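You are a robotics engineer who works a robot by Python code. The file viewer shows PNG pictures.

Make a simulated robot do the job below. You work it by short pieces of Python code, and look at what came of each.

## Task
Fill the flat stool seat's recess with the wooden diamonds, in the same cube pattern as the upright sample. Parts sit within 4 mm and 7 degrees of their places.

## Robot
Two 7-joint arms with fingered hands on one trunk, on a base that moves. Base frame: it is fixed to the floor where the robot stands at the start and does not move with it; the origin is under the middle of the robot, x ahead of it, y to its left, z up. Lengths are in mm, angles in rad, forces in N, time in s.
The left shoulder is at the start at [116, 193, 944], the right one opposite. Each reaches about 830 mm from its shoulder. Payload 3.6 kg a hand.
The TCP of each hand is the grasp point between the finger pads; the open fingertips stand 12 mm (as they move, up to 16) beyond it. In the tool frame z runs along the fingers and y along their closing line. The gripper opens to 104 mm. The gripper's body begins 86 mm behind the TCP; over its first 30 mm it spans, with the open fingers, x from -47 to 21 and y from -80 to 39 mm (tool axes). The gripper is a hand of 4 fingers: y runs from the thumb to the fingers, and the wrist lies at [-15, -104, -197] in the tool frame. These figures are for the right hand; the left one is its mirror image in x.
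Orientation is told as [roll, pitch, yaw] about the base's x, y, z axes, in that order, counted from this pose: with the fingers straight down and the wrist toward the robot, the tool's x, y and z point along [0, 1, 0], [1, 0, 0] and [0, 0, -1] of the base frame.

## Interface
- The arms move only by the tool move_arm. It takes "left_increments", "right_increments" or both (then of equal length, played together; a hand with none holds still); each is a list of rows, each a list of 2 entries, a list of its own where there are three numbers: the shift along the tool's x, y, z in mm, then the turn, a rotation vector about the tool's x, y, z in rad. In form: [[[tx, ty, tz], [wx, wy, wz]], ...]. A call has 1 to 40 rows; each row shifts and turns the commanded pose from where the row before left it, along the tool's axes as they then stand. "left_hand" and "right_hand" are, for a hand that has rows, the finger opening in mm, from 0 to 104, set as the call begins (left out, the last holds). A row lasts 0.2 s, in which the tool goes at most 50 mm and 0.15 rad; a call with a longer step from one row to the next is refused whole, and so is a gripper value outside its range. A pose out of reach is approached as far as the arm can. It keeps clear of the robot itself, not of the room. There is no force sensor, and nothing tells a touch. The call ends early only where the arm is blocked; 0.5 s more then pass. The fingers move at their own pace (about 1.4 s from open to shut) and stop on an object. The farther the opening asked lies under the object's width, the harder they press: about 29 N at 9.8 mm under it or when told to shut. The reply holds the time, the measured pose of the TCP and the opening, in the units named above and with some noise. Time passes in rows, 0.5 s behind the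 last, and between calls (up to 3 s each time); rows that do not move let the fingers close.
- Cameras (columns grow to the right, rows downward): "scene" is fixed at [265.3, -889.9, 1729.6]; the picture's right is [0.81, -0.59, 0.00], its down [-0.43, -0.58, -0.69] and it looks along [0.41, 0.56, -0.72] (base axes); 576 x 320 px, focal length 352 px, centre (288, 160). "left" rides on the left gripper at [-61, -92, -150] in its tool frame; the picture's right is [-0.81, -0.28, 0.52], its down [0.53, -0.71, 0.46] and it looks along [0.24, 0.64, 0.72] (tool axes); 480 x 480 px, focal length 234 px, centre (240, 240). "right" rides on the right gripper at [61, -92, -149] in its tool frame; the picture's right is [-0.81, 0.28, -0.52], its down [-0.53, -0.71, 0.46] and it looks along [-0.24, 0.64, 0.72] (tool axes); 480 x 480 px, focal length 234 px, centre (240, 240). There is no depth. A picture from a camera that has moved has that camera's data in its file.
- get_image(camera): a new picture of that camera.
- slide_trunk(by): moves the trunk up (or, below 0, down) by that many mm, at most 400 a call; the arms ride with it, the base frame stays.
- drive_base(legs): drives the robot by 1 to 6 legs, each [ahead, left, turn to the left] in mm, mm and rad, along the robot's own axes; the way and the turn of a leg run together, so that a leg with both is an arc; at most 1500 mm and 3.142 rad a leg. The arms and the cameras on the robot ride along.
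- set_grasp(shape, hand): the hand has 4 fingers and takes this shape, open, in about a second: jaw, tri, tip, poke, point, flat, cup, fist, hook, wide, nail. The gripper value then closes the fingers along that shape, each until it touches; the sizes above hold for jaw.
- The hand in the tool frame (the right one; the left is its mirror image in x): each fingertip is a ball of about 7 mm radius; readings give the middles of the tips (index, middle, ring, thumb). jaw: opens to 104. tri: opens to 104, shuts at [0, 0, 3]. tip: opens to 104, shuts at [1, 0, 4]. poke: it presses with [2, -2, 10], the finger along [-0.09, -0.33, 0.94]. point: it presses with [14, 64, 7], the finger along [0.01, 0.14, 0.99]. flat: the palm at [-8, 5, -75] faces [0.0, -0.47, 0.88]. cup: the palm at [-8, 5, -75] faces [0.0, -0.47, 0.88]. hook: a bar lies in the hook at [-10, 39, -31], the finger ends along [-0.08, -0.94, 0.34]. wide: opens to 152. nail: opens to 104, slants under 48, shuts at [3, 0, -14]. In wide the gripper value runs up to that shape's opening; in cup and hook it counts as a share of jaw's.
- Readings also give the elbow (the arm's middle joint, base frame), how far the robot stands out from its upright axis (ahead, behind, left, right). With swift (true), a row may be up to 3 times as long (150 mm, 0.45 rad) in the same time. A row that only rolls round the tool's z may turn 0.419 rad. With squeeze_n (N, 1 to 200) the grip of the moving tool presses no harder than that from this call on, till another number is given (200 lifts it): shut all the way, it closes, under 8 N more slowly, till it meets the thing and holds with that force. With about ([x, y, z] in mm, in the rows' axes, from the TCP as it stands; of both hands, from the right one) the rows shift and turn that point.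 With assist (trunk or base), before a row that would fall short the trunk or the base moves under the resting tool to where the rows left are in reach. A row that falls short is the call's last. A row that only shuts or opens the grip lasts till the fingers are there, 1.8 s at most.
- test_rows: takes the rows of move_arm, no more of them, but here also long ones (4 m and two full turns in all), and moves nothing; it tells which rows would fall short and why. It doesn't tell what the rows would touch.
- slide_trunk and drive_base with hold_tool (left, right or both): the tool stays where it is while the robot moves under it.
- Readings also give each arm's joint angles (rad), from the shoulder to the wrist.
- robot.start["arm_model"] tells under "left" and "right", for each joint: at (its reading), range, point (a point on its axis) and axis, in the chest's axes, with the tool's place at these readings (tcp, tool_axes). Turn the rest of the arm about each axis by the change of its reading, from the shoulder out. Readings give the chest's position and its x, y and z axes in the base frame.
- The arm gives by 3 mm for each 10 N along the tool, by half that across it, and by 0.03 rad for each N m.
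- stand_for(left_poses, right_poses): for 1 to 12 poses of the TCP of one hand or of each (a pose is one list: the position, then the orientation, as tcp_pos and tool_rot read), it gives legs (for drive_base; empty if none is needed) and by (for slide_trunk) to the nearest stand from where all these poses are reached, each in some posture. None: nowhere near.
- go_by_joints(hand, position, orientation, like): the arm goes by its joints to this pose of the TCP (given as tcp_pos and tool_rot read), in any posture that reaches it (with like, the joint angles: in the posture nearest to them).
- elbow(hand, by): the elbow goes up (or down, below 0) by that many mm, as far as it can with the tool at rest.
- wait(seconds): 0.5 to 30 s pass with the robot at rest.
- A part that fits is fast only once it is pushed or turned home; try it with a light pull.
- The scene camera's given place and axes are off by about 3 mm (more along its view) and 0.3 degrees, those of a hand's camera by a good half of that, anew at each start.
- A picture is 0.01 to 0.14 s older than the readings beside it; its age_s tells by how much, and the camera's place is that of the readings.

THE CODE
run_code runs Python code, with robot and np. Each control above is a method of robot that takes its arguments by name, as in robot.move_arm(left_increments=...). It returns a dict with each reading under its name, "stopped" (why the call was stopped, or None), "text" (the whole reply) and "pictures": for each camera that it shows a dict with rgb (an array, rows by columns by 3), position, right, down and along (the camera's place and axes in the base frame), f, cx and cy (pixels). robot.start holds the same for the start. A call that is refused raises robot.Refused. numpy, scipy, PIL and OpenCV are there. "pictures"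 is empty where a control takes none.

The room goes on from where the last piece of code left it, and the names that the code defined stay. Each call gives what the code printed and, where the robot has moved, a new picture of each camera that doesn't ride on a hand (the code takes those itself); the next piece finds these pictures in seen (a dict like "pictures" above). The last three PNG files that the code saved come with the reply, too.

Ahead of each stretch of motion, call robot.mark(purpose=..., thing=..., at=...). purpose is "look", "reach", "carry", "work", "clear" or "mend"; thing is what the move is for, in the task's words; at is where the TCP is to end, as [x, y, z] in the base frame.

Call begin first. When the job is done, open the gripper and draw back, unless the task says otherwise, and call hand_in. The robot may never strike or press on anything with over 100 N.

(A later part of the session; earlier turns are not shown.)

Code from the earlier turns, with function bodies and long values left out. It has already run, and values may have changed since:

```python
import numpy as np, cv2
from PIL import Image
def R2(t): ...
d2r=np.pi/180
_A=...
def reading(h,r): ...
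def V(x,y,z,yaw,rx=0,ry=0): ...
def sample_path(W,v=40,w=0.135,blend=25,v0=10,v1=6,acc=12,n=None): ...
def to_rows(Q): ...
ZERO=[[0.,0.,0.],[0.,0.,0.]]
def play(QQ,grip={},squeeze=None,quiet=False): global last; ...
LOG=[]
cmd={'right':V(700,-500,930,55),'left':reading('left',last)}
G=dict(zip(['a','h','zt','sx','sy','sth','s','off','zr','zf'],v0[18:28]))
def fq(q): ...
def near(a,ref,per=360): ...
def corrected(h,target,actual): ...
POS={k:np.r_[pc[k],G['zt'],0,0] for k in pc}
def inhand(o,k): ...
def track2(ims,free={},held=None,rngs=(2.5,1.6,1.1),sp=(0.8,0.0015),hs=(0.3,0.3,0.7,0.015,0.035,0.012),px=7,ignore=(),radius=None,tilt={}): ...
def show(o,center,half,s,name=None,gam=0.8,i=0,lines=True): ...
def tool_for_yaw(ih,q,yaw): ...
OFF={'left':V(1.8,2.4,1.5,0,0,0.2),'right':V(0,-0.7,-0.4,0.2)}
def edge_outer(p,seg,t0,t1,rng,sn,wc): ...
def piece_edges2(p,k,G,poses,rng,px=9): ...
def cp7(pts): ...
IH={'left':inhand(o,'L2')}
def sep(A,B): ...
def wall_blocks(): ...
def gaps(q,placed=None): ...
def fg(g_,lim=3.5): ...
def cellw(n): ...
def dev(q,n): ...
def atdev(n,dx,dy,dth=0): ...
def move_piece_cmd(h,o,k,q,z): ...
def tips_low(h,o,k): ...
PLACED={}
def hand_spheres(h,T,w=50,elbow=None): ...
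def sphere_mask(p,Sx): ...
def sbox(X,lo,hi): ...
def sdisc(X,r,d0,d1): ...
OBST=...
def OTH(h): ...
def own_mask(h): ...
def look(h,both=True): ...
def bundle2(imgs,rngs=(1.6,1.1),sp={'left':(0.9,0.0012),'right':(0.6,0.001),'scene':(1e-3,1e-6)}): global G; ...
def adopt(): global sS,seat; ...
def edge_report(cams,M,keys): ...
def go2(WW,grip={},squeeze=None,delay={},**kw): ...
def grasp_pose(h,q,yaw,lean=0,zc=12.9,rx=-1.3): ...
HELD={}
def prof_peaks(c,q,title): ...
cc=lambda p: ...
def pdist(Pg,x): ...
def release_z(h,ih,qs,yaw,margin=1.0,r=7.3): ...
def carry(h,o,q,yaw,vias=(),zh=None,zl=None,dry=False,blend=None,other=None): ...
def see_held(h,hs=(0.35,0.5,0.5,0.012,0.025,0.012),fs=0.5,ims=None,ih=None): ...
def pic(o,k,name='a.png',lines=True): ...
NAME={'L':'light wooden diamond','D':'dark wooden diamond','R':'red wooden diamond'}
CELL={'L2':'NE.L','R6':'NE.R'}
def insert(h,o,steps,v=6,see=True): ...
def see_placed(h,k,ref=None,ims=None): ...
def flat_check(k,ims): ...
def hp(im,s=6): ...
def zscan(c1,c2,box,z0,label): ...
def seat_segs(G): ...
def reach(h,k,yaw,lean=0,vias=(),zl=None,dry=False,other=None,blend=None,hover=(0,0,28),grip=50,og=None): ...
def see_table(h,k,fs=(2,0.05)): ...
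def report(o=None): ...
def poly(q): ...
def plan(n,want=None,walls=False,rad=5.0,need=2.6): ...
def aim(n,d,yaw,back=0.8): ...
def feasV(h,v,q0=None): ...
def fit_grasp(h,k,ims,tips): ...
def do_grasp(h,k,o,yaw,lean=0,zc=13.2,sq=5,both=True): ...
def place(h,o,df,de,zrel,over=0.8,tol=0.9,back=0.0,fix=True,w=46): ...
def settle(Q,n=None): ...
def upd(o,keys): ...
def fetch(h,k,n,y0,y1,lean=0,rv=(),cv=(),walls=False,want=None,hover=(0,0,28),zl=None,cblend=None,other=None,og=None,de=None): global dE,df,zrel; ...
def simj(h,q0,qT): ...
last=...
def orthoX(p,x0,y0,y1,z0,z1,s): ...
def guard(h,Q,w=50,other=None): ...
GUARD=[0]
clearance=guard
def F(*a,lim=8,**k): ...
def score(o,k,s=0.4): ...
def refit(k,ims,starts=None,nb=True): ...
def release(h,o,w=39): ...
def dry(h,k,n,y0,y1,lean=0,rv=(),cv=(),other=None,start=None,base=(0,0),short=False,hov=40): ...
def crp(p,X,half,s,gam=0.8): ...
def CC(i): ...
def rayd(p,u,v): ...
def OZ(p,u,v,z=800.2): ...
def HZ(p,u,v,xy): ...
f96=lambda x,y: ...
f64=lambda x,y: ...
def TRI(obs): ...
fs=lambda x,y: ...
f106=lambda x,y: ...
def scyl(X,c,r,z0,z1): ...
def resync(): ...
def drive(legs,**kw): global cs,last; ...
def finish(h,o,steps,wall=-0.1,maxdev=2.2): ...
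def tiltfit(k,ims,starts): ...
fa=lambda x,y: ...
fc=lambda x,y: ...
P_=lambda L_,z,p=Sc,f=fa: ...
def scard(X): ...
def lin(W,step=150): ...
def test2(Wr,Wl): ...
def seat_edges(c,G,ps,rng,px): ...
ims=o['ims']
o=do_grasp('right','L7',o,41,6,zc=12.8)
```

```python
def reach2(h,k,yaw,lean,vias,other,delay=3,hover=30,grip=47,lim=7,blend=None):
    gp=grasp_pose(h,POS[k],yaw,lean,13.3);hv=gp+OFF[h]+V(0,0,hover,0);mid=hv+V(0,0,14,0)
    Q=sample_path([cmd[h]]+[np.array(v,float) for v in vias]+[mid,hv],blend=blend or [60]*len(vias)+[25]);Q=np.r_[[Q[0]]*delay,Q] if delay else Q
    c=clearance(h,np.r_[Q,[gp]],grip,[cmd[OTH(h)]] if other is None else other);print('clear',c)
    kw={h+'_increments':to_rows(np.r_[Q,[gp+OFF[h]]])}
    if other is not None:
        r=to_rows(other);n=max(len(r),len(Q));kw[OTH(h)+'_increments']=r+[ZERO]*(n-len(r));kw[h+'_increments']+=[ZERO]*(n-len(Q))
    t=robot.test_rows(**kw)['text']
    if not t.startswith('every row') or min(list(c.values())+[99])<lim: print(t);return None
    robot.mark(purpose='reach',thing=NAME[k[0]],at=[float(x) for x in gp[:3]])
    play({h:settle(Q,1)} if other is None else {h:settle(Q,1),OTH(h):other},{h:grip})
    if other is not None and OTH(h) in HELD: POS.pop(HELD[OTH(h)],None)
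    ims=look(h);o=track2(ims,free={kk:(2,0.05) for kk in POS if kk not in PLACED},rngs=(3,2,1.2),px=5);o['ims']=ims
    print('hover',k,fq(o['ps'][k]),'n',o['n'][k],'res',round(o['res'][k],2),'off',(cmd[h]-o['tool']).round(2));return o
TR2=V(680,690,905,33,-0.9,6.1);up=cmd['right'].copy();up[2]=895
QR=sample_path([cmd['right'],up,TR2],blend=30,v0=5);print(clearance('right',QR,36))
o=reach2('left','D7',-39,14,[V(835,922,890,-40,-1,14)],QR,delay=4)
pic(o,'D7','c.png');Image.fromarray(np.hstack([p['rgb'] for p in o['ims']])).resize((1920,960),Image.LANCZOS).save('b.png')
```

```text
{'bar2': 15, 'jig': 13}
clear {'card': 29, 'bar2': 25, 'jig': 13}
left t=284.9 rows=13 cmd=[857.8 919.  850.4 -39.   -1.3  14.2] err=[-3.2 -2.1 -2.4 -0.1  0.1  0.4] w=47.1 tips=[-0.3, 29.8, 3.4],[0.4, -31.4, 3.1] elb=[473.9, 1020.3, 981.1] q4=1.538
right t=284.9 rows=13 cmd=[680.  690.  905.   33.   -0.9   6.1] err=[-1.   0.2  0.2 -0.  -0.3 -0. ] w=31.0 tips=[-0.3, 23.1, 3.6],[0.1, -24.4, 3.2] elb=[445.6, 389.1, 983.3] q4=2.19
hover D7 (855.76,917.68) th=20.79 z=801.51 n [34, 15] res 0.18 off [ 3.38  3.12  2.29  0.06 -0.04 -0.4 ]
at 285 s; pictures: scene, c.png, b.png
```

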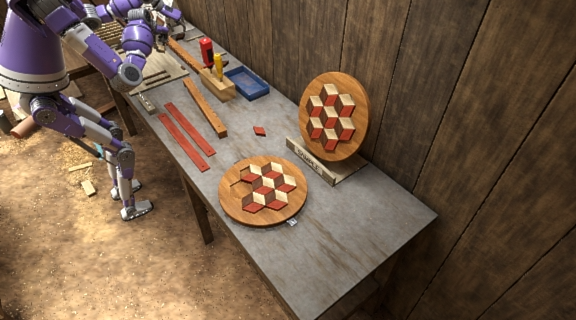

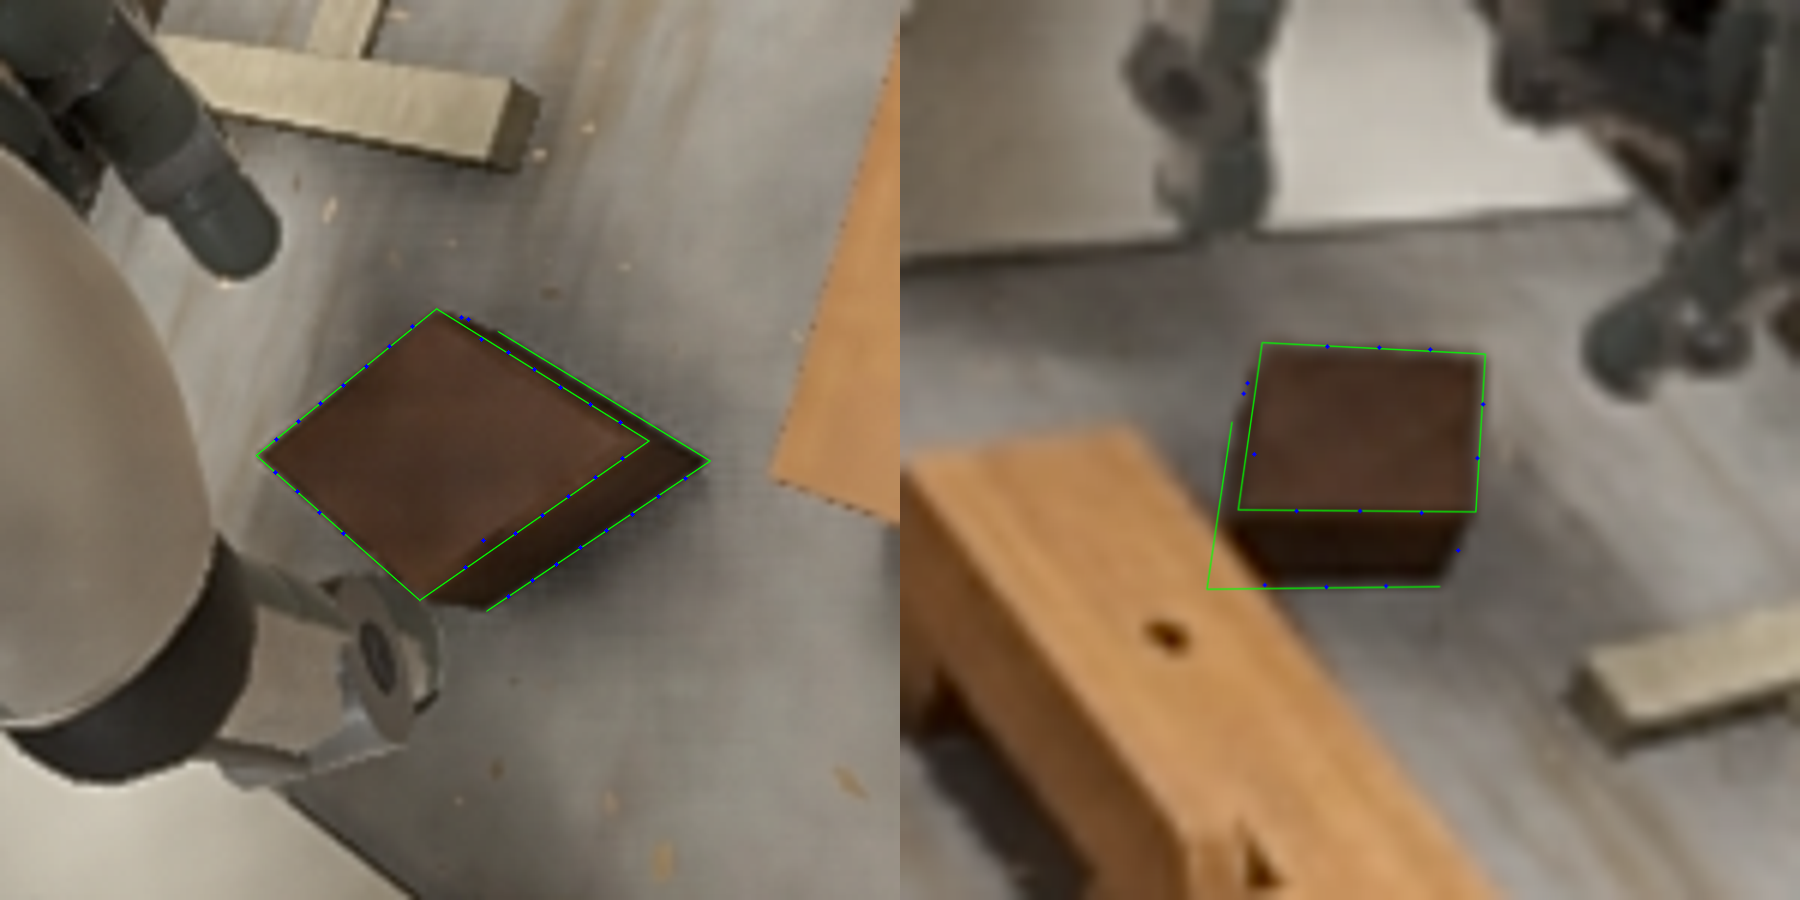

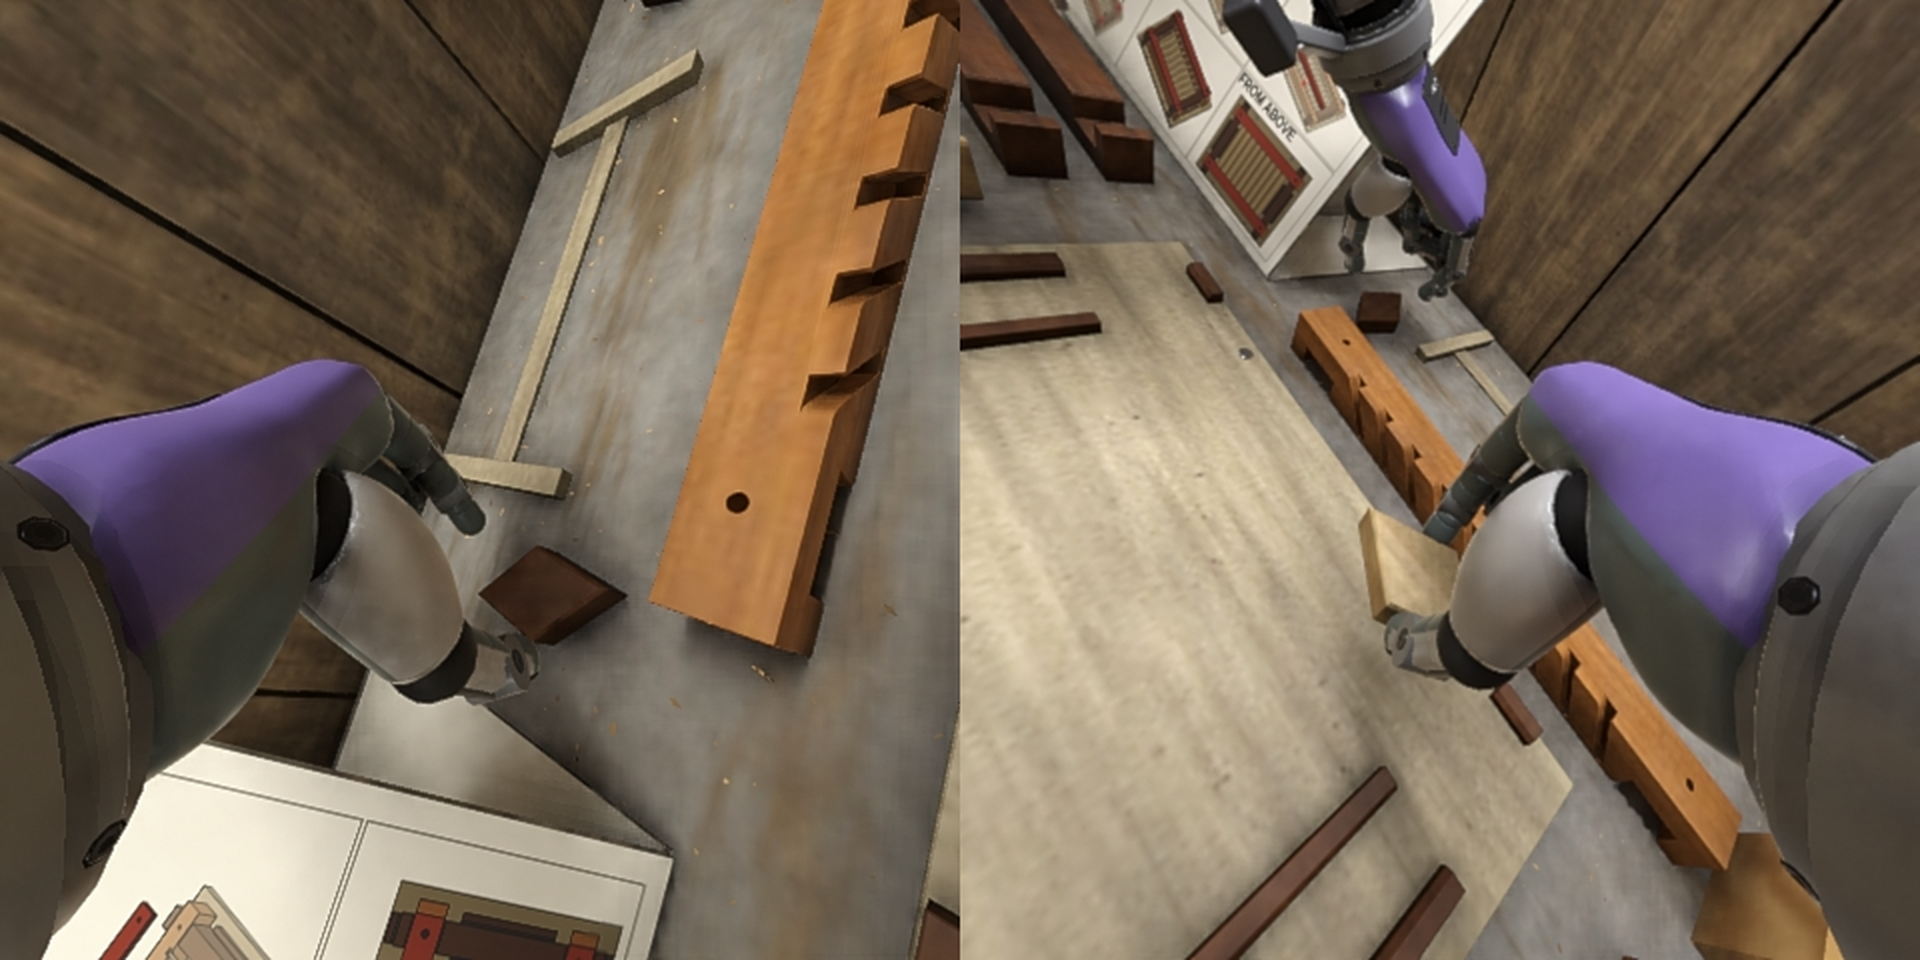

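```python
upd(o,['D6']);o=do_grasp('left','D7',o,-39,14,zc=12.9);pic(o,'D7','b.png')
```

```text
left t=285.9 rows=3 cmd=[859.7 919.2 820.3 -39.2  -1.3  13.6] err=[-3.6 -0.1 -2.   0.   0.2  0.4] w=47.1 tips=[-0.3, 29.8, 3.4],[0.4, -31.4, 3.1] elb=[470.3, 1013.7, 978.9] q4=1.45
left t=287.4 rows=1 cmd=[859.7 919.2 820.3 -39.2  -1.3  13.6] err=[-3.5 -1.3 -1.7  0.1  0.1  0.4] w=29.2 tips=[0.6, 22.9, 3.8],[0.5, -25.7, 3.1] elb=[470.3, 1013.7, 978.9] q4=1.45
grasp D7 off [ 3.42  2.43  2.06 -0.09 -0.14 -0.49] (854.91,917.95) th=20.67 z=801.51 moved [-0.85  0.27] -0.12 inhand [-4.01 -2.13 16.22] tips [13.7, 13.3] [31, 8] 0.12
at 287 s; pictures: scene, b.png
```

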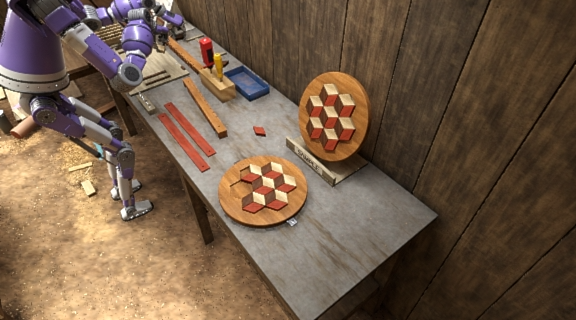

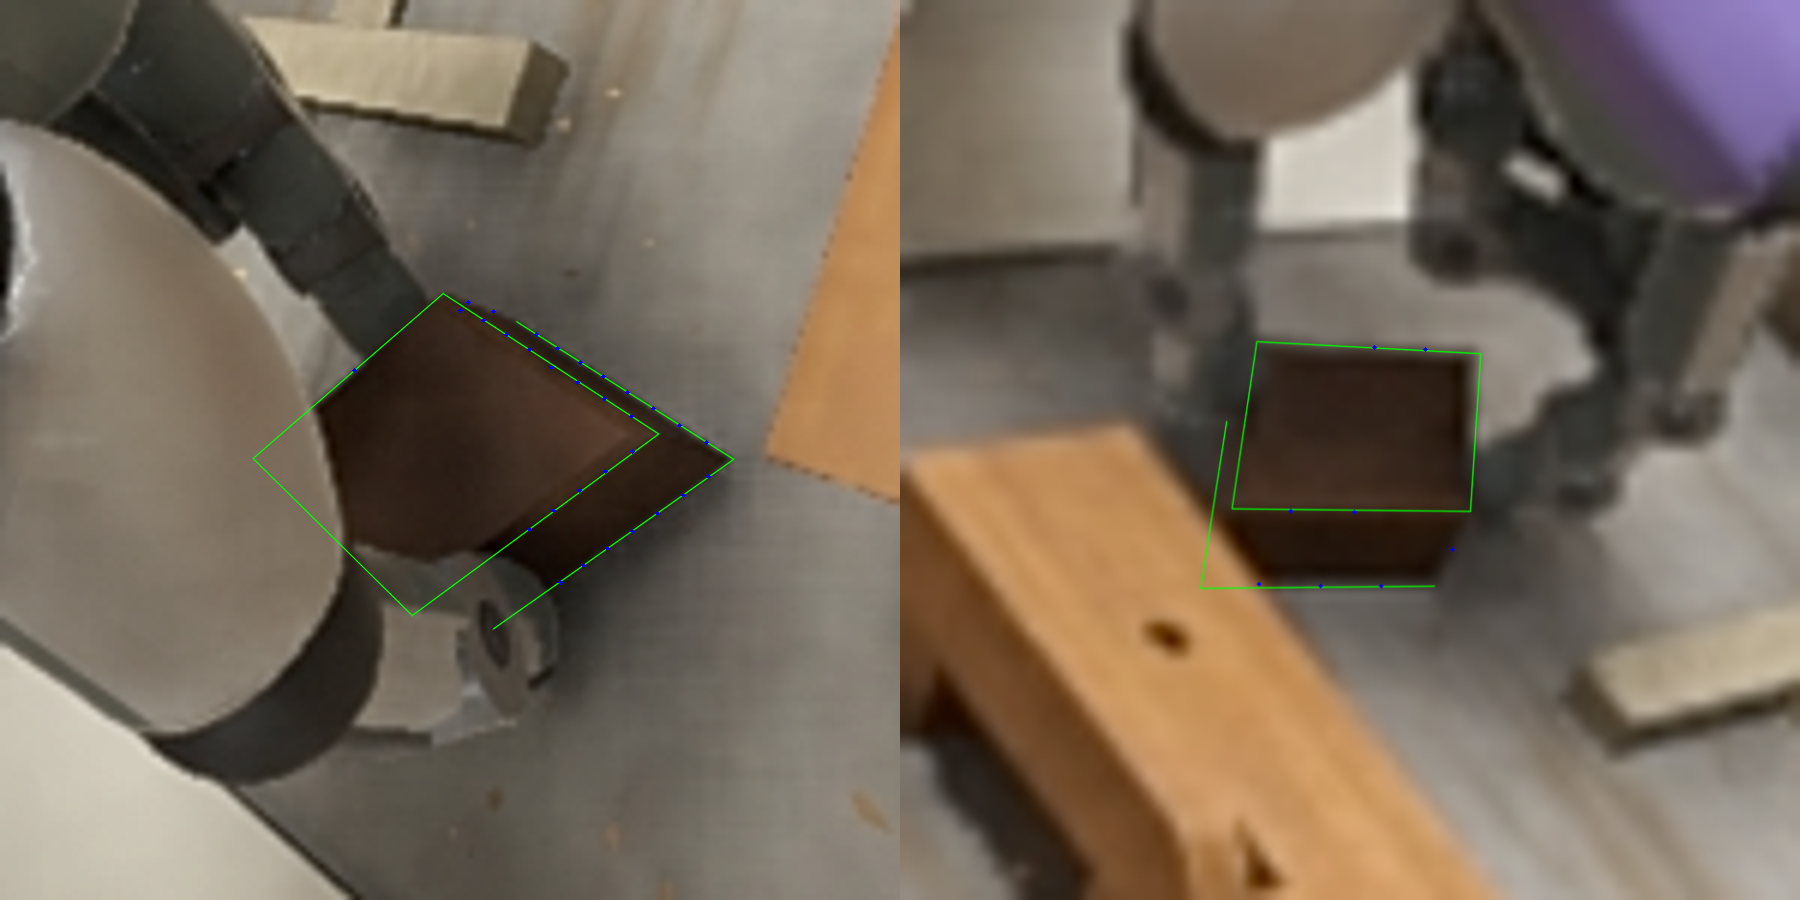

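```python
TL2=V(700,950,905,-45,-1.3,13.6);up=cmd['left'].copy();up[2]=895;up[1]-=4
QL=sample_path([cmd['left'],up,TL2],blend=30,v0=5);c=clearance('left',QL,36,[cmd['right']]);print(c)
B=np.array([170-265.,-200-729.]);sh=V(*B,0,0)
def PL(h,n,y,ln,dz): return grasp_pose(h,np.r_[cellw(n),G['zf']+dz,0,0],y,ln,13.3)
test2([cmd['right'],PL('right','SW.L',32,6,35)-sh,PL('right','SW.L',32,6,8)-sh,PL('right','SW.R',32,0,35)-sh,PL('right','SW.R',32,0,8)-sh],[cmd['left'],up,TL2])
test2([cmd['right'],V(600,-450,890,45)-sh],[cmd['left'],up,TL2,PL('left','W.D',-28,14,35)-sh,PL('left','W.D',-28,14,8)-sh,PL('left','SW.D',-28,0,35)-sh,PL('left','SW.D',-28,0,8)-sh])
m=[min(list(clearance(h,[v+sh*f],36).values())+[99]) for f in np.linspace(0,1,41) for h,v in (('right',cmd['right']),('left',TL2))];print(min(m))
assert min(c.values())>8 and min(m)>25
robot.mark(purpose='carry',thing=NAME['D'],at=[620.,-150.,846.]);play({'left':QL});POS.pop('D7')
assert last['left_width']>25 and last['right_width']>25
```

```text
{'card': 27, 'bar2': 30, 'jig': 19}
4 3 ['every row is in reach']
2 8 ['left hand would fall short: row 5, 6, 7, 8 (row 5: joint 5, 7 at its end (1 is at the shoulder); short by 74.0 mm and 0.122 rad; another posture of the arm reaches the last pose; with assist the robot']
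43
left t=289.6 rows=9 cmd=[700.  950.  905.  -45.   -1.3  13.6] err=[-3.2 -1.4 -1.4 -0.1  0.1  0.4] w=31.1 tips=[0.7, 21.3, 4.1],[0.5, -25.7, 3.1] elb=[351.2, 1096.5, 978.6] q4=2.213
at 290 s; pictures: scene
```

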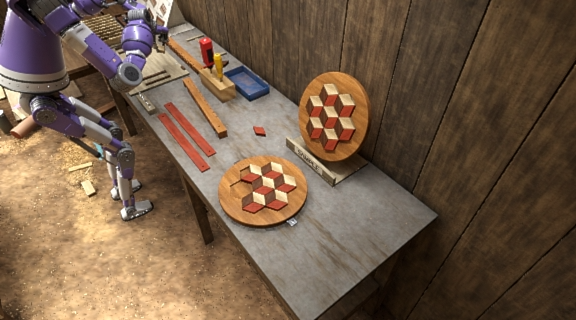

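```python
print(last['text']);print(_A['left']['rng'].T)
for e in [x for x in LOG if x[0]=='left'][-22:]: print(e[6],e[1].round(),e[5])
for tgt in [PL('left','W.D',-28,14,35),PL('left','W.D',-28,14,8)]:
    t=robot.test_rows(left_increments=to_rows(lin([cmd['left'],tgt-sh],40)),right_increments=to_rows(np.linspace(cmd['right'],V(600,-450,890,45)-sh,len(lin([cmd['left'],tgt-sh],40)))))['text'];print(t)
```

```text
time_s: 289.6
left_tcp_pos: [696.8, 948.6, 903.6]
left_tool_rot: [0.244, -0.02, -0.789]
left_width: 31.1
left_shape: tip
left_fingertips: [[0.7, 21.3, 4.1], [8.4, -2.9, -57.8], [24.7, -5.0, -64.3], [0.5, -25.7, 3.1]]
left_joint angles: [0.377, 0.611, -0.038, 2.213, -2.398, 1.361, 2.716]
left_elbow: [351.2, 1096.5, 978.6]
right_tcp_pos: [679.0, 690.2, 905.1]
right_tool_rot: [0.106, -0.021, 0.574]
right_width: 33.7
right_shape: tip
right_fingertips: [[0.2, 21.8, 2.8], [-8.6, -1.0, -56.9], [-25.2, -4.7, -63.8], [0.3, -24.6, 2.7]]
right_joint angles: [0.763, 0.532, -0.696, 2.185, 0.572, -1.386, 0.415]
right_elbow: [438.8, 391.2, 986.1]
left joints allow a turn about the tool's z of: [5.236, -0.349]
trunk travel left (down, up): [-462.0, 74.0]
robot x, y, heading: [264.9, 728.7, -0.001]
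stands out: [470.0, 260.0, 444.0, 409.0]
chest position: [299.8, 725.6, 1243.1]
chest axes: [[0.9304, -0.0036, -0.3666], [0.0038, 1.0, 0.0], [0.3665, -0.0014, 0.9304]]
[[-1.15192 -0.40143 -2.56563  0.03491 -2.86234 -2.00713 -3.00197]
 [ 2.96706  2.56563  2.56563  2.51327  2.86234  2.00713  3.00197]]
211.8 [932. 131. 821.  -0.  -1.  -0.] [1.672, 0.855, -1.92, 1.028, 1.421, -0.354, 0.408]
213.1 [932. 131. 821.  -0.  -1.  -0.] [1.672, 0.855, -1.92, 1.028, 1.419, -0.354, 0.41]
217.0 [ 618. -181.  858.  -88.   -1.   -0.] [1.749, 0.939, -2.051, 2.197, 1.265, -0.487, -0.284]
218.6 [ 625. -188.  847.  -89.   -1.   -0.] [1.73, 0.887, -2.049, 2.135, 1.297, -0.473, -0.314]
219.9 [ 625. -188.  847.  -89.   -1.   -0.] [1.73, 0.887, -2.049, 2.135, 1.297, -0.473, -0.314]
222.5 [800.  20. 900. -68.   0.   0.] [1.806, 1.119, -1.827, 1.539, 2.136, -0.785, -1.107]
237.6 [798. 118. 849.  28.  -1.   0.] [1.782, 0.834, -1.962, 1.25, 0.84, -0.771, 1.415]
238.7 [798. 118. 821.  28.  -1.  -0.] [1.71, 0.791, -1.969, 1.168, 0.81, -0.705, 1.454]
240.2 [798. 118. 821.  28.  -1.  -0.] [1.712, 0.791, -1.969, 1.168, 0.808, -0.705, 1.456]
244.6 [ 563. -297.  859.  -88.   -1.   -0.] [2.161, 0.19, -2.515, 1.827, 1.159, 0.019, 0.419]
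245.9 [ 564. -295.  848.  -89.   -1.   -0.] [2.149, 0.169, -2.546, 1.799, 1.148, 0.059, 0.417]
246.8 [ 564. -295.  842.  -88.   -1.   -0.] [2.121, 0.187, -2.525, 1.792, 1.143, 0.035, 0.405]
248.1 [ 564. -295.  842.  -88.   -1.   -0.] [2.121, 0.187, -2.525, 1.792, 1.141, 0.033, 0.405]
249.2 [ 564. -295.  842.  -88.   -1.   -0.] [2.119, 0.187, -2.525, 1.792, 1.141, 0.035, 0.405]
250.2 [ 566. -296.  842.  -88.   -1.   -0.] [2.124, 0.18, -2.532, 1.789, 1.145, 0.042, 0.41]
251.7 [ 566. -296.  842.  -88.   -1.   -0.] [2.121, 0.176, -2.534, 1.782, 1.143, 0.047, 0.41]
254.8 [660. -10. 900. -70.   0.   0.] [2.101, 1.018, -2.272, 1.62, -0.778, 0.592, 1.95]
268.0 [605. -15. 915. -45.   0.   0.] [0.483, 0.616, 0.044, 2.068, -2.136, 1.515, 2.716]
284.9 [858. 919. 850. -39.  -1.  14.] [0.826, 0.365, -0.286, 1.538, -2.602, 1.168, 2.639]
285.9 [860. 919. 820. -39.  -1.  14.] [0.81, 0.347, -0.29, 1.45, -2.597, 1.086, 2.597]
287.4 [860. 919. 820. -39.  -1.  14.] [0.81, 0.347, -0.29, 1.45, -2.597, 1.086, 2.597]
289.6 [700. 950. 905. -45.  -1.  14.] [0.377, 0.611, -0.038, 2.213, -2.398, 1.361, 2.716]
left hand would fall short: row 4, 5 (row 4: joint 5, 7 at its end (1 is at the shoulder); short by 37.0 mm and 0.07 rad; another posture of the arm reaches the last pose; with assist the robot looks for a place from which the rows are in reach)
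left fingertips at the last pose, as now bent (base frame): [[733.0, 767.0, 864.0], [707.0, 773.0, 924.0], [712.0, 787.0, 935.0], [692.0, 789.0, 864.0]]
right fingertips at the last pose, as now bent (base frame): [[709.0, 496.0, 887.0], [699.0, 472.0, 947.0], [708.0, 458.0, 954.0], [677.0, 462.0, 887.0]]
left hand would fall short: row 3, 4, 5 (row 3: joint 5, 7 at its end (1 is at the shoulder); short by 7.0 mm and 0.017 rad; another posture of the arm reaches the last pose; with assist the robot looks for a place from which the rows are in reach)
left fingertips at the last pose, as now bent (base frame): [[733.0, 767.0, 837.0], [707.0, 773.0, 897.0], [712.0, 787.0, 908.0], [692.0, 789.0, 837.0]]
right fingertips at the last pose, as now bent (base frame): [[709.0, 496.0, 887.0], [699.0, 472.0, 947.0], [708.0, 458.0, 954.0], [677.0, 462.0, 887.0]]
at 290 s; pictures: scene
```

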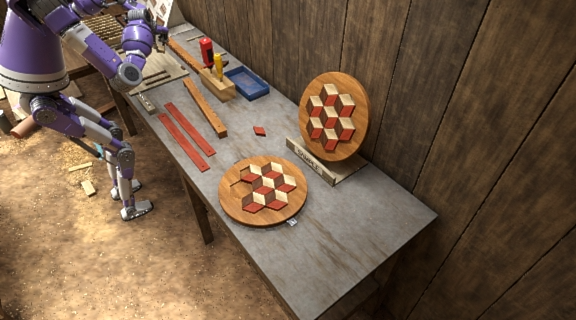

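```python
def rel(v,b):
    b0=np.array([last['chest position'][0]-36,last['chest position'][1],0.]);v=np.array(v,float).copy()
    v[:2]=b0[:2]+R2(-b[2]*d2r)@(v[:2]-b[:2]);v[3]-=b[2];return v
def test2(Wr,Wl,step=60,q=False):
    r=to_rows(lin(Wr,step));l=to_rows(lin(Wl,step));n=max(len(r),len(l))
    t=robot.test_rows(right_increments=r+[ZERO]*(n-len(r)),left_increments=l+[ZERO]*(n-len(l)))['text'].split('\n');return [x[:125] for x in t if 'fingertips' not in x]
RP3=V(590,-450,890,45)
for b in [(170,-260,0),(170,-300,0),(170,-340,0),(200,-300,0),(140,-300,0),(170,-260,12),(170,-300,12),(190,-340,20)]:
    R_=lambda v:rel(v,b)
    print(b,'SW.L',test2([cmd['right'],R_(PL('right','SW.L',32,6,35)),R_(PL('right','SW.L',32,6,8))],[cmd['left'],cmd['left']+V(0,0,1,0)]),
      'W.D',test2([cmd['right'],R_(RP3)],[cmd['left'],cmd['left']+V(0,0,1,0),cmd['left'],R_(PL('left','W.D',-28,14,35)),R_(PL('left','W.D',-28,14,8))]))
```

```text
(170, -260, 0) SW.L ['every row is in reach'] W.D ['left hand would fall short: row 5, 6 (row 5: joint 5, 7 at its end (1 is at the shoulder); short by 36.0 mm and 0.087 rad; an']
(170, -300, 0) SW.L ['every row is in reach'] W.D ['left hand would fall short: row 4, 5 (row 4: joint 5, 7 at its end (1 is at the shoulder); short by 12.0 mm and 0.052 rad; an']
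(170, -340, 0) SW.L ['every row is in reach'] W.D ['every row is in reach']
(200, -300, 0) SW.L ['every row is in reach'] W.D ['left hand would fall short: row 4, 5 (row 4: joint 5, 7 at its end (1 is at the shoulder); short by 16.0 mm and 0.052 rad; an']
(140, -300, 0) SW.L ['every row is in reach'] W.D ['left hand would fall short: row 4 (row 4: joint 5, 7 at its end (1 is at the shoulder); short by 10.0 mm and 0.035 rad; anoth']
(170, -260, 12) SW.L ['every row is in reach'] W.D ['left hand would fall short: row 5, 6, 7 (row 5: joint 5, 7 at its end (1 is at the shoulder); short by 7.0 mm and 0.017 rad; ']
(170, -300, 12) SW.L ['every row is in reach'] W.D ['left hand would fall short: row 6, 7 (row 6: joint 5, 7 at its end (1 is at the shoulder); short by 23.0 mm and 0.017 rad; an']
(190, -340, 20) SW.L ['every row is in reach'] W.D ['every row is in reach']
at 290 s; pictures: scene
```

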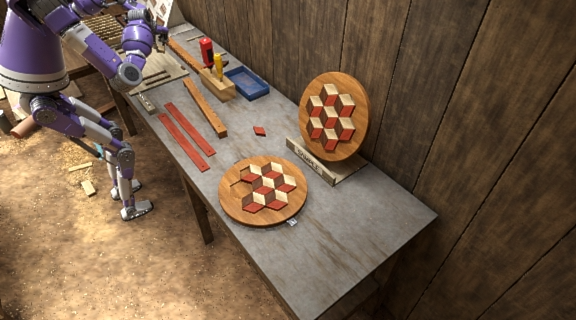

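```python
LP3=V(650,20,900,-60,0,0)
for b in [(170,-350,0),(170,-375,0),(170,-400,0),(145,-375,0),(145,-400,0),(170,-360,10)]:
    R_=lambda v:rel(v,b);out=[]
    for dy in (0,6):
        w=PL('left','W.D',-28,14,35)+V(0,0,0,dy);w2=PL('left','W.D',-28,14,8)+V(0,0,0,dy)
        out.append(test2([cmd['right'],cmd['right']+V(0,0,1,0)],[cmd['left'],R_(w),R_(w2),R_(w),R_(LP3)])[0][:75])
        w=PL('right','SW.L',32,6,35)+V(0,0,0,dy);w2=PL('right','SW.L',32,6,8)+V(0,0,0,dy)
        out.append(test2([cmd['right'],cmd['right']+V(0,0,1,0),cmd['right'],cmd['right']+V(0,0,1,0),R_(w),R_(w2)],[cmd['left'],R_(LP3)])[0][:90])
    print(b,out)
```

```text
(170, -350, 0) ['every row is in reach', 'every row is in reach', 'left hand would fall short: row 1, 2, 3 (row 1: joint 5, 7 at its end (1 is', 'every row is in reach']
(170, -375, 0) ['every row is in reach', 'every row is in reach', 'every row is in reach', 'every row is in reach']
(170, -400, 0) ['every row is in reach', 'every row is in reach', 'every row is in reach', 'every row is in reach']
(145, -375, 0) ['every row is in reach', 'every row is in reach', 'every row is in reach', 'every row is in reach']
(145, -400, 0) ['every row is in reach', 'every row is in reach', 'every row is in reach', 'every row is in reach']
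(170, -360, 10) ['every row is in reach', 'every row is in reach', 'left hand would fall short: row 2, 3, 4 (row 2: joint 5, 7 at its end (1 is', 'every row is in reach']
at 290 s; pictures: scene
```

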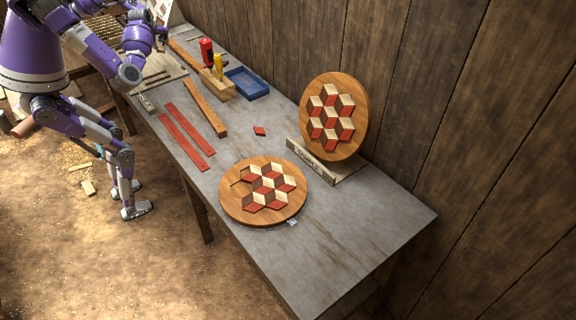

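```python
sh=V(-95,-1105,0,0);m=[min(list(clearance(h,[cmd[h]+sh*f],36).values())+[99]) for f in np.linspace(0,1,41) for h in cmd];print(min(m));assert min(m)>25
robot.mark(purpose='carry',thing=NAME['D'],at=[620.,-150.,846.]);drive([[-95,-1105,0]])
print(last['left_width'],last['right_width'])
ims=look('left');Image.fromarray(np.hstack([p['rgb'] for p in ims])).resize((1920,960),Image.LANCZOS).save('b.png')
for k,d in dict(D1=(0.2,-0.3,0),D2=(0.3,-0.4,0),D3=(0.8,-1.0,0.2),D4=(0.8,-1.0,0),L6=(1.6,-0.2,0.1),D5=(1.8,-0.6,0.1),R5=(0.2,-0.3,0.2),L5=(1,-0.3,0.6),R2=(-0.3,-0.2,0),R1=(-0.4,-0.7,1.1),L1=(0.5,0.2,1.5)).items(): POS[k][:3]=atdev(PLACED[k],*d)
o=track2(ims,free={k:(0.5,0.012) for k in ['L1','R1','D4','D5']},held=('D7',IH['left']),hs=(0.35,0.5,0.5,0.012,0.04,0.012),rngs=(4,2.5,1.6,1.1),sp=(2,0.003));o['ims']=ims
print(o['dc'].round(4),o['res']['seat'],o['n']['seat'],fq(o['ps']['D7']),np.r_[o['d'][:3],np.degrees(o['d'][3:])].round(2),o['res']['D7'],o['n']['D7'],(cmd['left']-o['tool']).round(2));report(o);pic(o,'D7')
for d in [(0,0),(0.3,-0.2),(0.5,-0.5),(-1.5,1.8),(-2,2)]: print(d,fg(gaps(atdev('W.D',*d))))
```

```text
39
base [ 164.5   -374.6     -0.009] chest [196.9, -371.5, 1242.8] stopped None t 299.5 {'right': array([ 577.4, -410.3,  905.3,   32.6,   -0.9,    6.1]), 'left': array([ 597.8, -153.3,  904.9,  -45.4,   -1.3,   13.6])}
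30.2 30.7
[-0.1012  0.9228  1.4551 -0.0008  0.0004  0.0011  0.5354  0.2425 -0.3898  0.0007  0.0003  0.0014] 0.12054188402407222 [32, 22] (594.35,-152.20) th=14.51 z=886.18 tilt=(0.3,0.5) [ 0.   -0.24 -0.36  0.55  0.06 -0.09] 0.26249118705613084 [39, 34] [ 1.9   0.39  2.32  0.02 -0.13 -0.33]
   NE.L  L2 [ 0.8 -0.3 -0.2] ([5, 7], 0.21)
   NE.R  R6 [ 0.5 -0.3  0. ] ([5, 8], 0.42)
   NE.D  D1 [ 0.2 -0.3  0. ] ([6, 3], 0.49)
   E.L   L3 [ 0.7 -0.1  0. ] ([9, 9], 0.25)
   E.R   R7 [ 0.4 -0.1 -0.6] ([8, 14], 0.65)
   E.D   D2 [ 0.3 -0.4  0. ] ([6, 6], 0.57)
   NW.L  L4 [ 0.1 -0.5  1.3] ([1, 5], 0.12)
   NW.R  R4 [-0.3 -0.8  0.6] ([3, 6], 0.39)
   NW.D  D3 [ 0.8 -1.   0.2] ([3, 4], 0.53)
   C.L   L5 [ 1.  -0.3  0.6] ([7, 3], 0.31)
   C.R   R5 [ 0.2 -0.3  0.2] ([7, 0], 0.18)
   C.D   D4 [ 0.9 -1.4  0.2] ([14, 7], 0.49)
   W.L   L1 [1.  0.2 1.2] ([5, 12], 0.29)
   W.R   R1 [-0.4 -0.5  1.5] ([20, 17], 0.32)
   SE.L  L6 [ 1.6 -0.2  0.1] ([4, 5], 0.54)
   SE.R  R2 [-0.3 -0.2  0. ] ([14, 21], 0.44)
   SE.D  D5 [ 2.  -0.6  0.1] ([26, 12], 0.34)
(0, 0) W.L:0.48 W.R:1.45 w0:1.00 w1:0.53 w2:0.53 w3:0.78
(0.3, -0.2) W.L:0.12 W.R:1.25 w0:0.84 w1:0.73 w2:0.89 w3:0.89
(0.5, -0.5) W.L:-0.20 W.R:0.95 w0:0.82 w1:1.03 w2:1.21 w3:1.21
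(-1.5, 1.8) W.L:2.67 W.R:3.26 w0:2.67 w1:-1.27 w2:-1.67 w3:1.60
(-2, 2) W.L:3.21 W.R:3.47 w0:3.20 w1:-1.47 w2:-2.20 w3:1.52
at 300 s; pictures: scene, b.png, a.png
```

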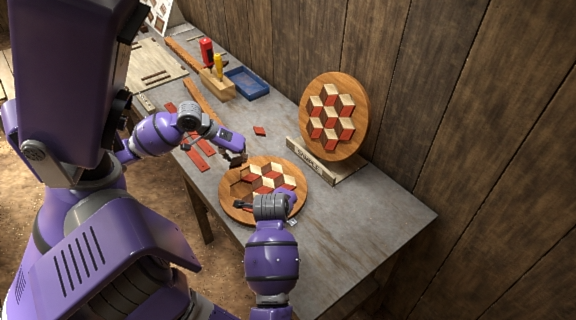

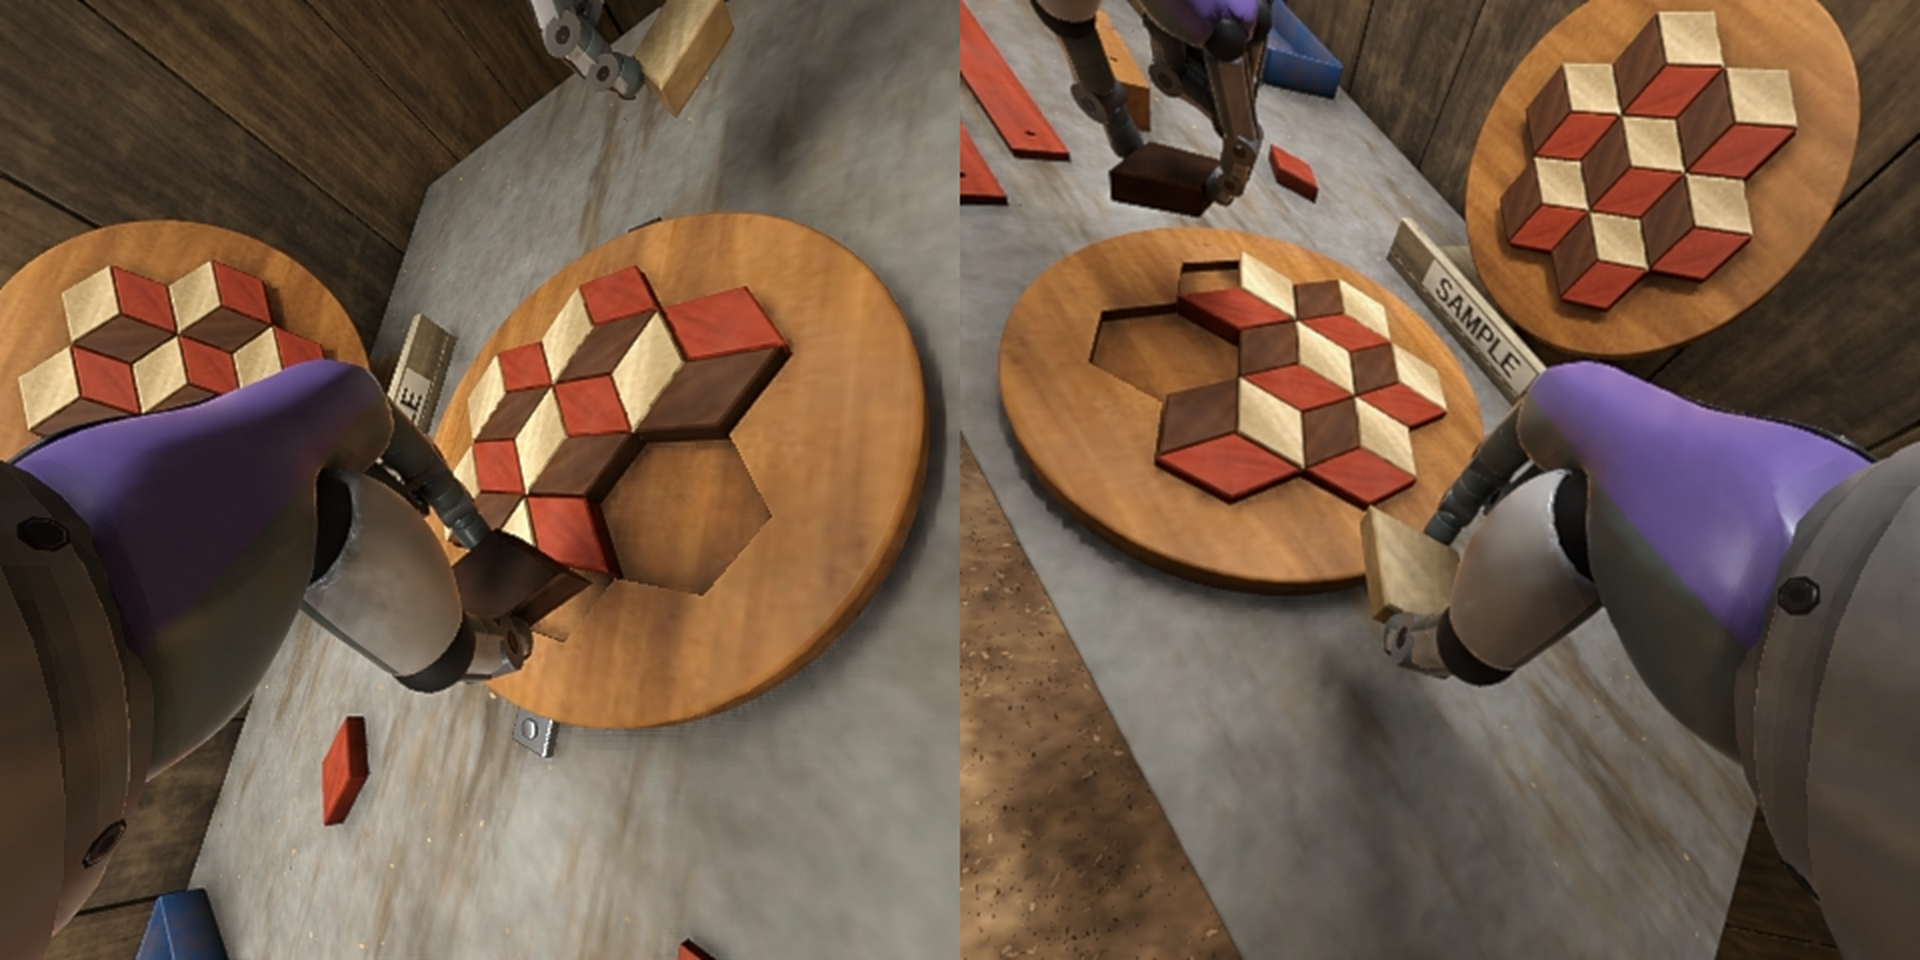

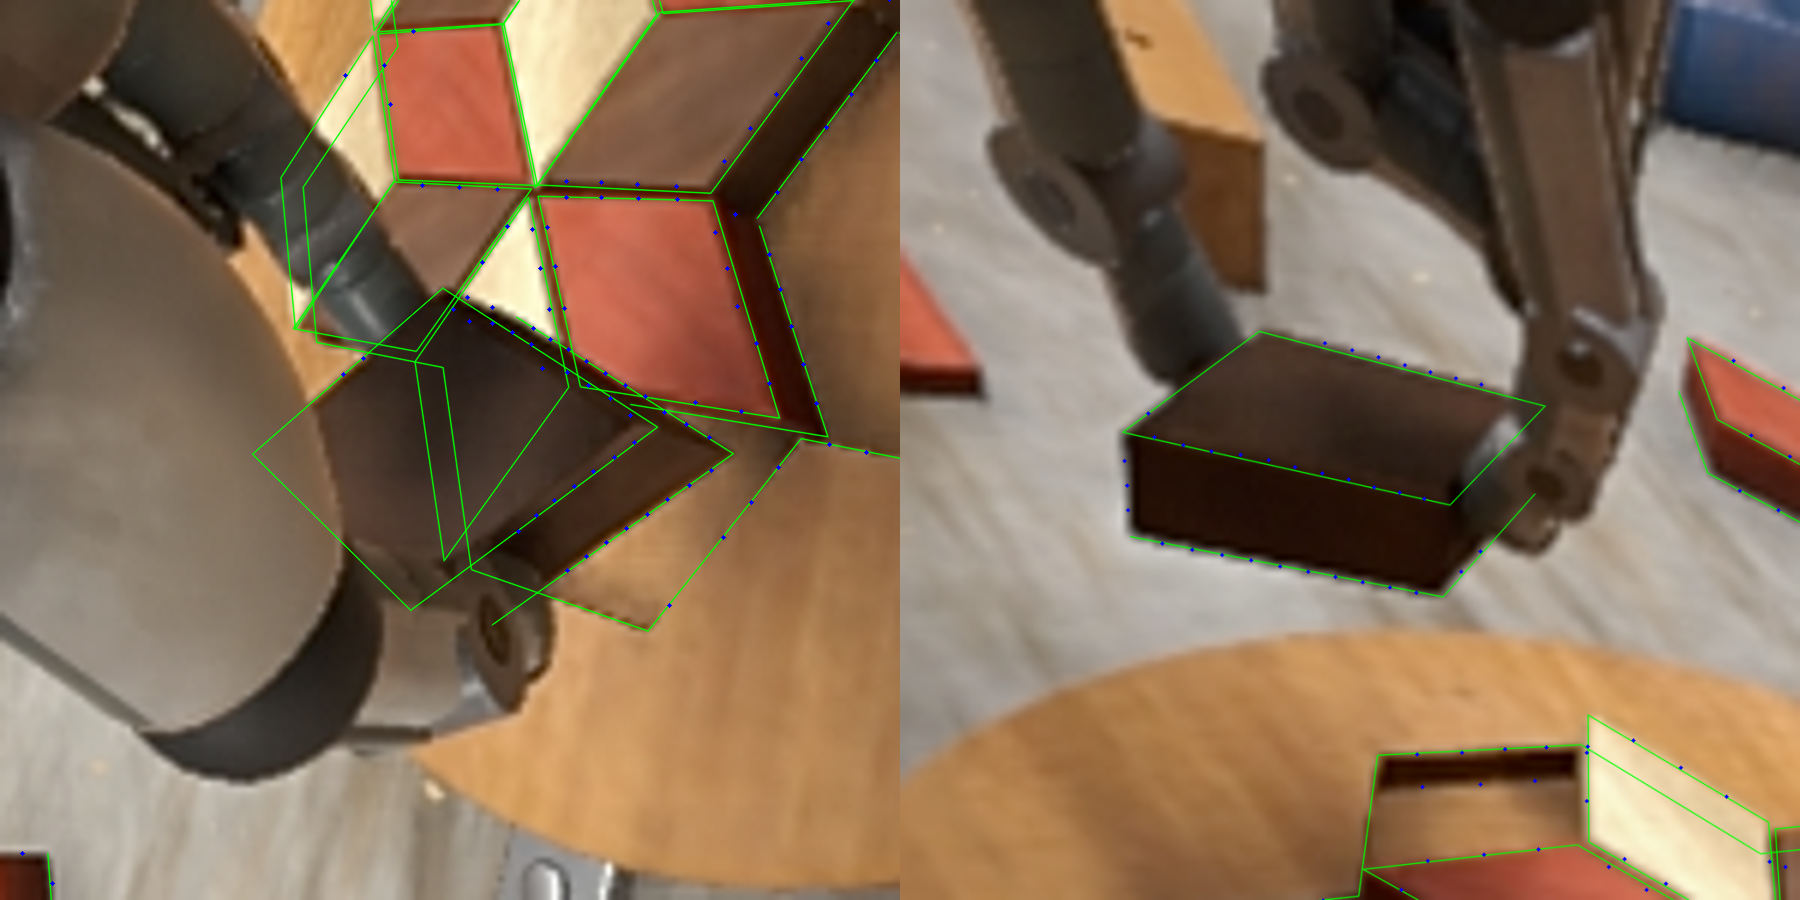

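```python
def bring(h,o,q,yaw,vias=(),other=None,delay=0,zh=None,blend=None):
    k=HELD[h];zh=zh or G['zf']+G['h']+5
    hv=corrected(h,tool_for_yaw(IH[h],[q[0],q[1],q[2],zh],yaw),o['tool']);hv[3]=near(hv[3],yaw);mid=hv+V(0,0,12,0)
    Q=sample_path([cmd[h]]+[np.array(v,float) for v in vias]+[mid,hv],blend=blend or [60]*len(vias)+[20],v0=6)
    if delay: Q=np.r_[[Q[0]]*delay,Q]
    c=clearance(h,Q,36,[cmd[OTH(h)]] if other is None else other);print('clear',c)
    kw={h+'_increments':to_rows(np.r_[Q,[hv-V(0,0,11,0)]])}
    if other is not None:
        r=to_rows(other);n=max(len(r),len(Q));kw[OTH(h)+'_increments']=r+[ZERO]*(n-len(r));kw[h+'_increments']+=[ZERO]*(n-len(Q))
    t=robot.test_rows(**kw)['text']
    if not t.startswith('every row') or min(list(c.values())+[99])<8: print(t);return None
    robot.mark(purpose='carry',thing=NAME[k[0]],at=[float(x) for x in hv[:3]-[0,0,11]])
    play({h:settle(Q,1)} if other is None else {h:settle(Q,1),OTH(h):other})
    if last[h+'_width']<20: raise RuntimeError('lost the piece')
    return see_held(h)
upd(o,['L1','R1']);n='W.D';dE=(-1.5,1.8);df=(0.6,-0.8)
o=bring('left',o,atdev(n,*dE),-28)
zrel=release_z('left',inhand(o,'D7'),[atdev(n,*dE),atdev(n,*df)],-28);print('zrel',zrel-G['zf'],last['left_joint angles']);pic(o,'D7')
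```

```text
clear {}
left t=301.4 rows=7 cmd=[ 622.2 -148.7  858.2  -28.    -1.3   13.8] err=[-1.9  1.8 -2.   0.1 -0.   0.6] w=30.4 tips=[0.0, 22.2, 5.0],[-1.3, -24.6, 3.3] elb=[245.3, -67.1, 945.2] q4=2.1
held D7 dev [-1.1   2.94  0.29] z-zf 21.02 tilt [ 0.9 -0.8] d [-0.09 -0.23 -0.28 -0.12  0.9  -0.16] n [38, 23] res 0.58 off [ 1.44 -0.58  3.09 -0.13 -0.04 -0.6 ]
   gaps W.L:3.05 w0:3.04 w1:-2.57 w2:-1.94 w3:2.70 | nb {'NW.D': [0.8, -1.0, 0.2], 'W.L': [0.5, 0.2, 1.5], 'W.R': [-0.4, -0.9, 1.4]}
zrel 12.81025132356001 [0.365, 0.374, -0.049, 2.1, -2.78, 1.33, 2.829]
at 301 s; pictures: scene, a.png
```

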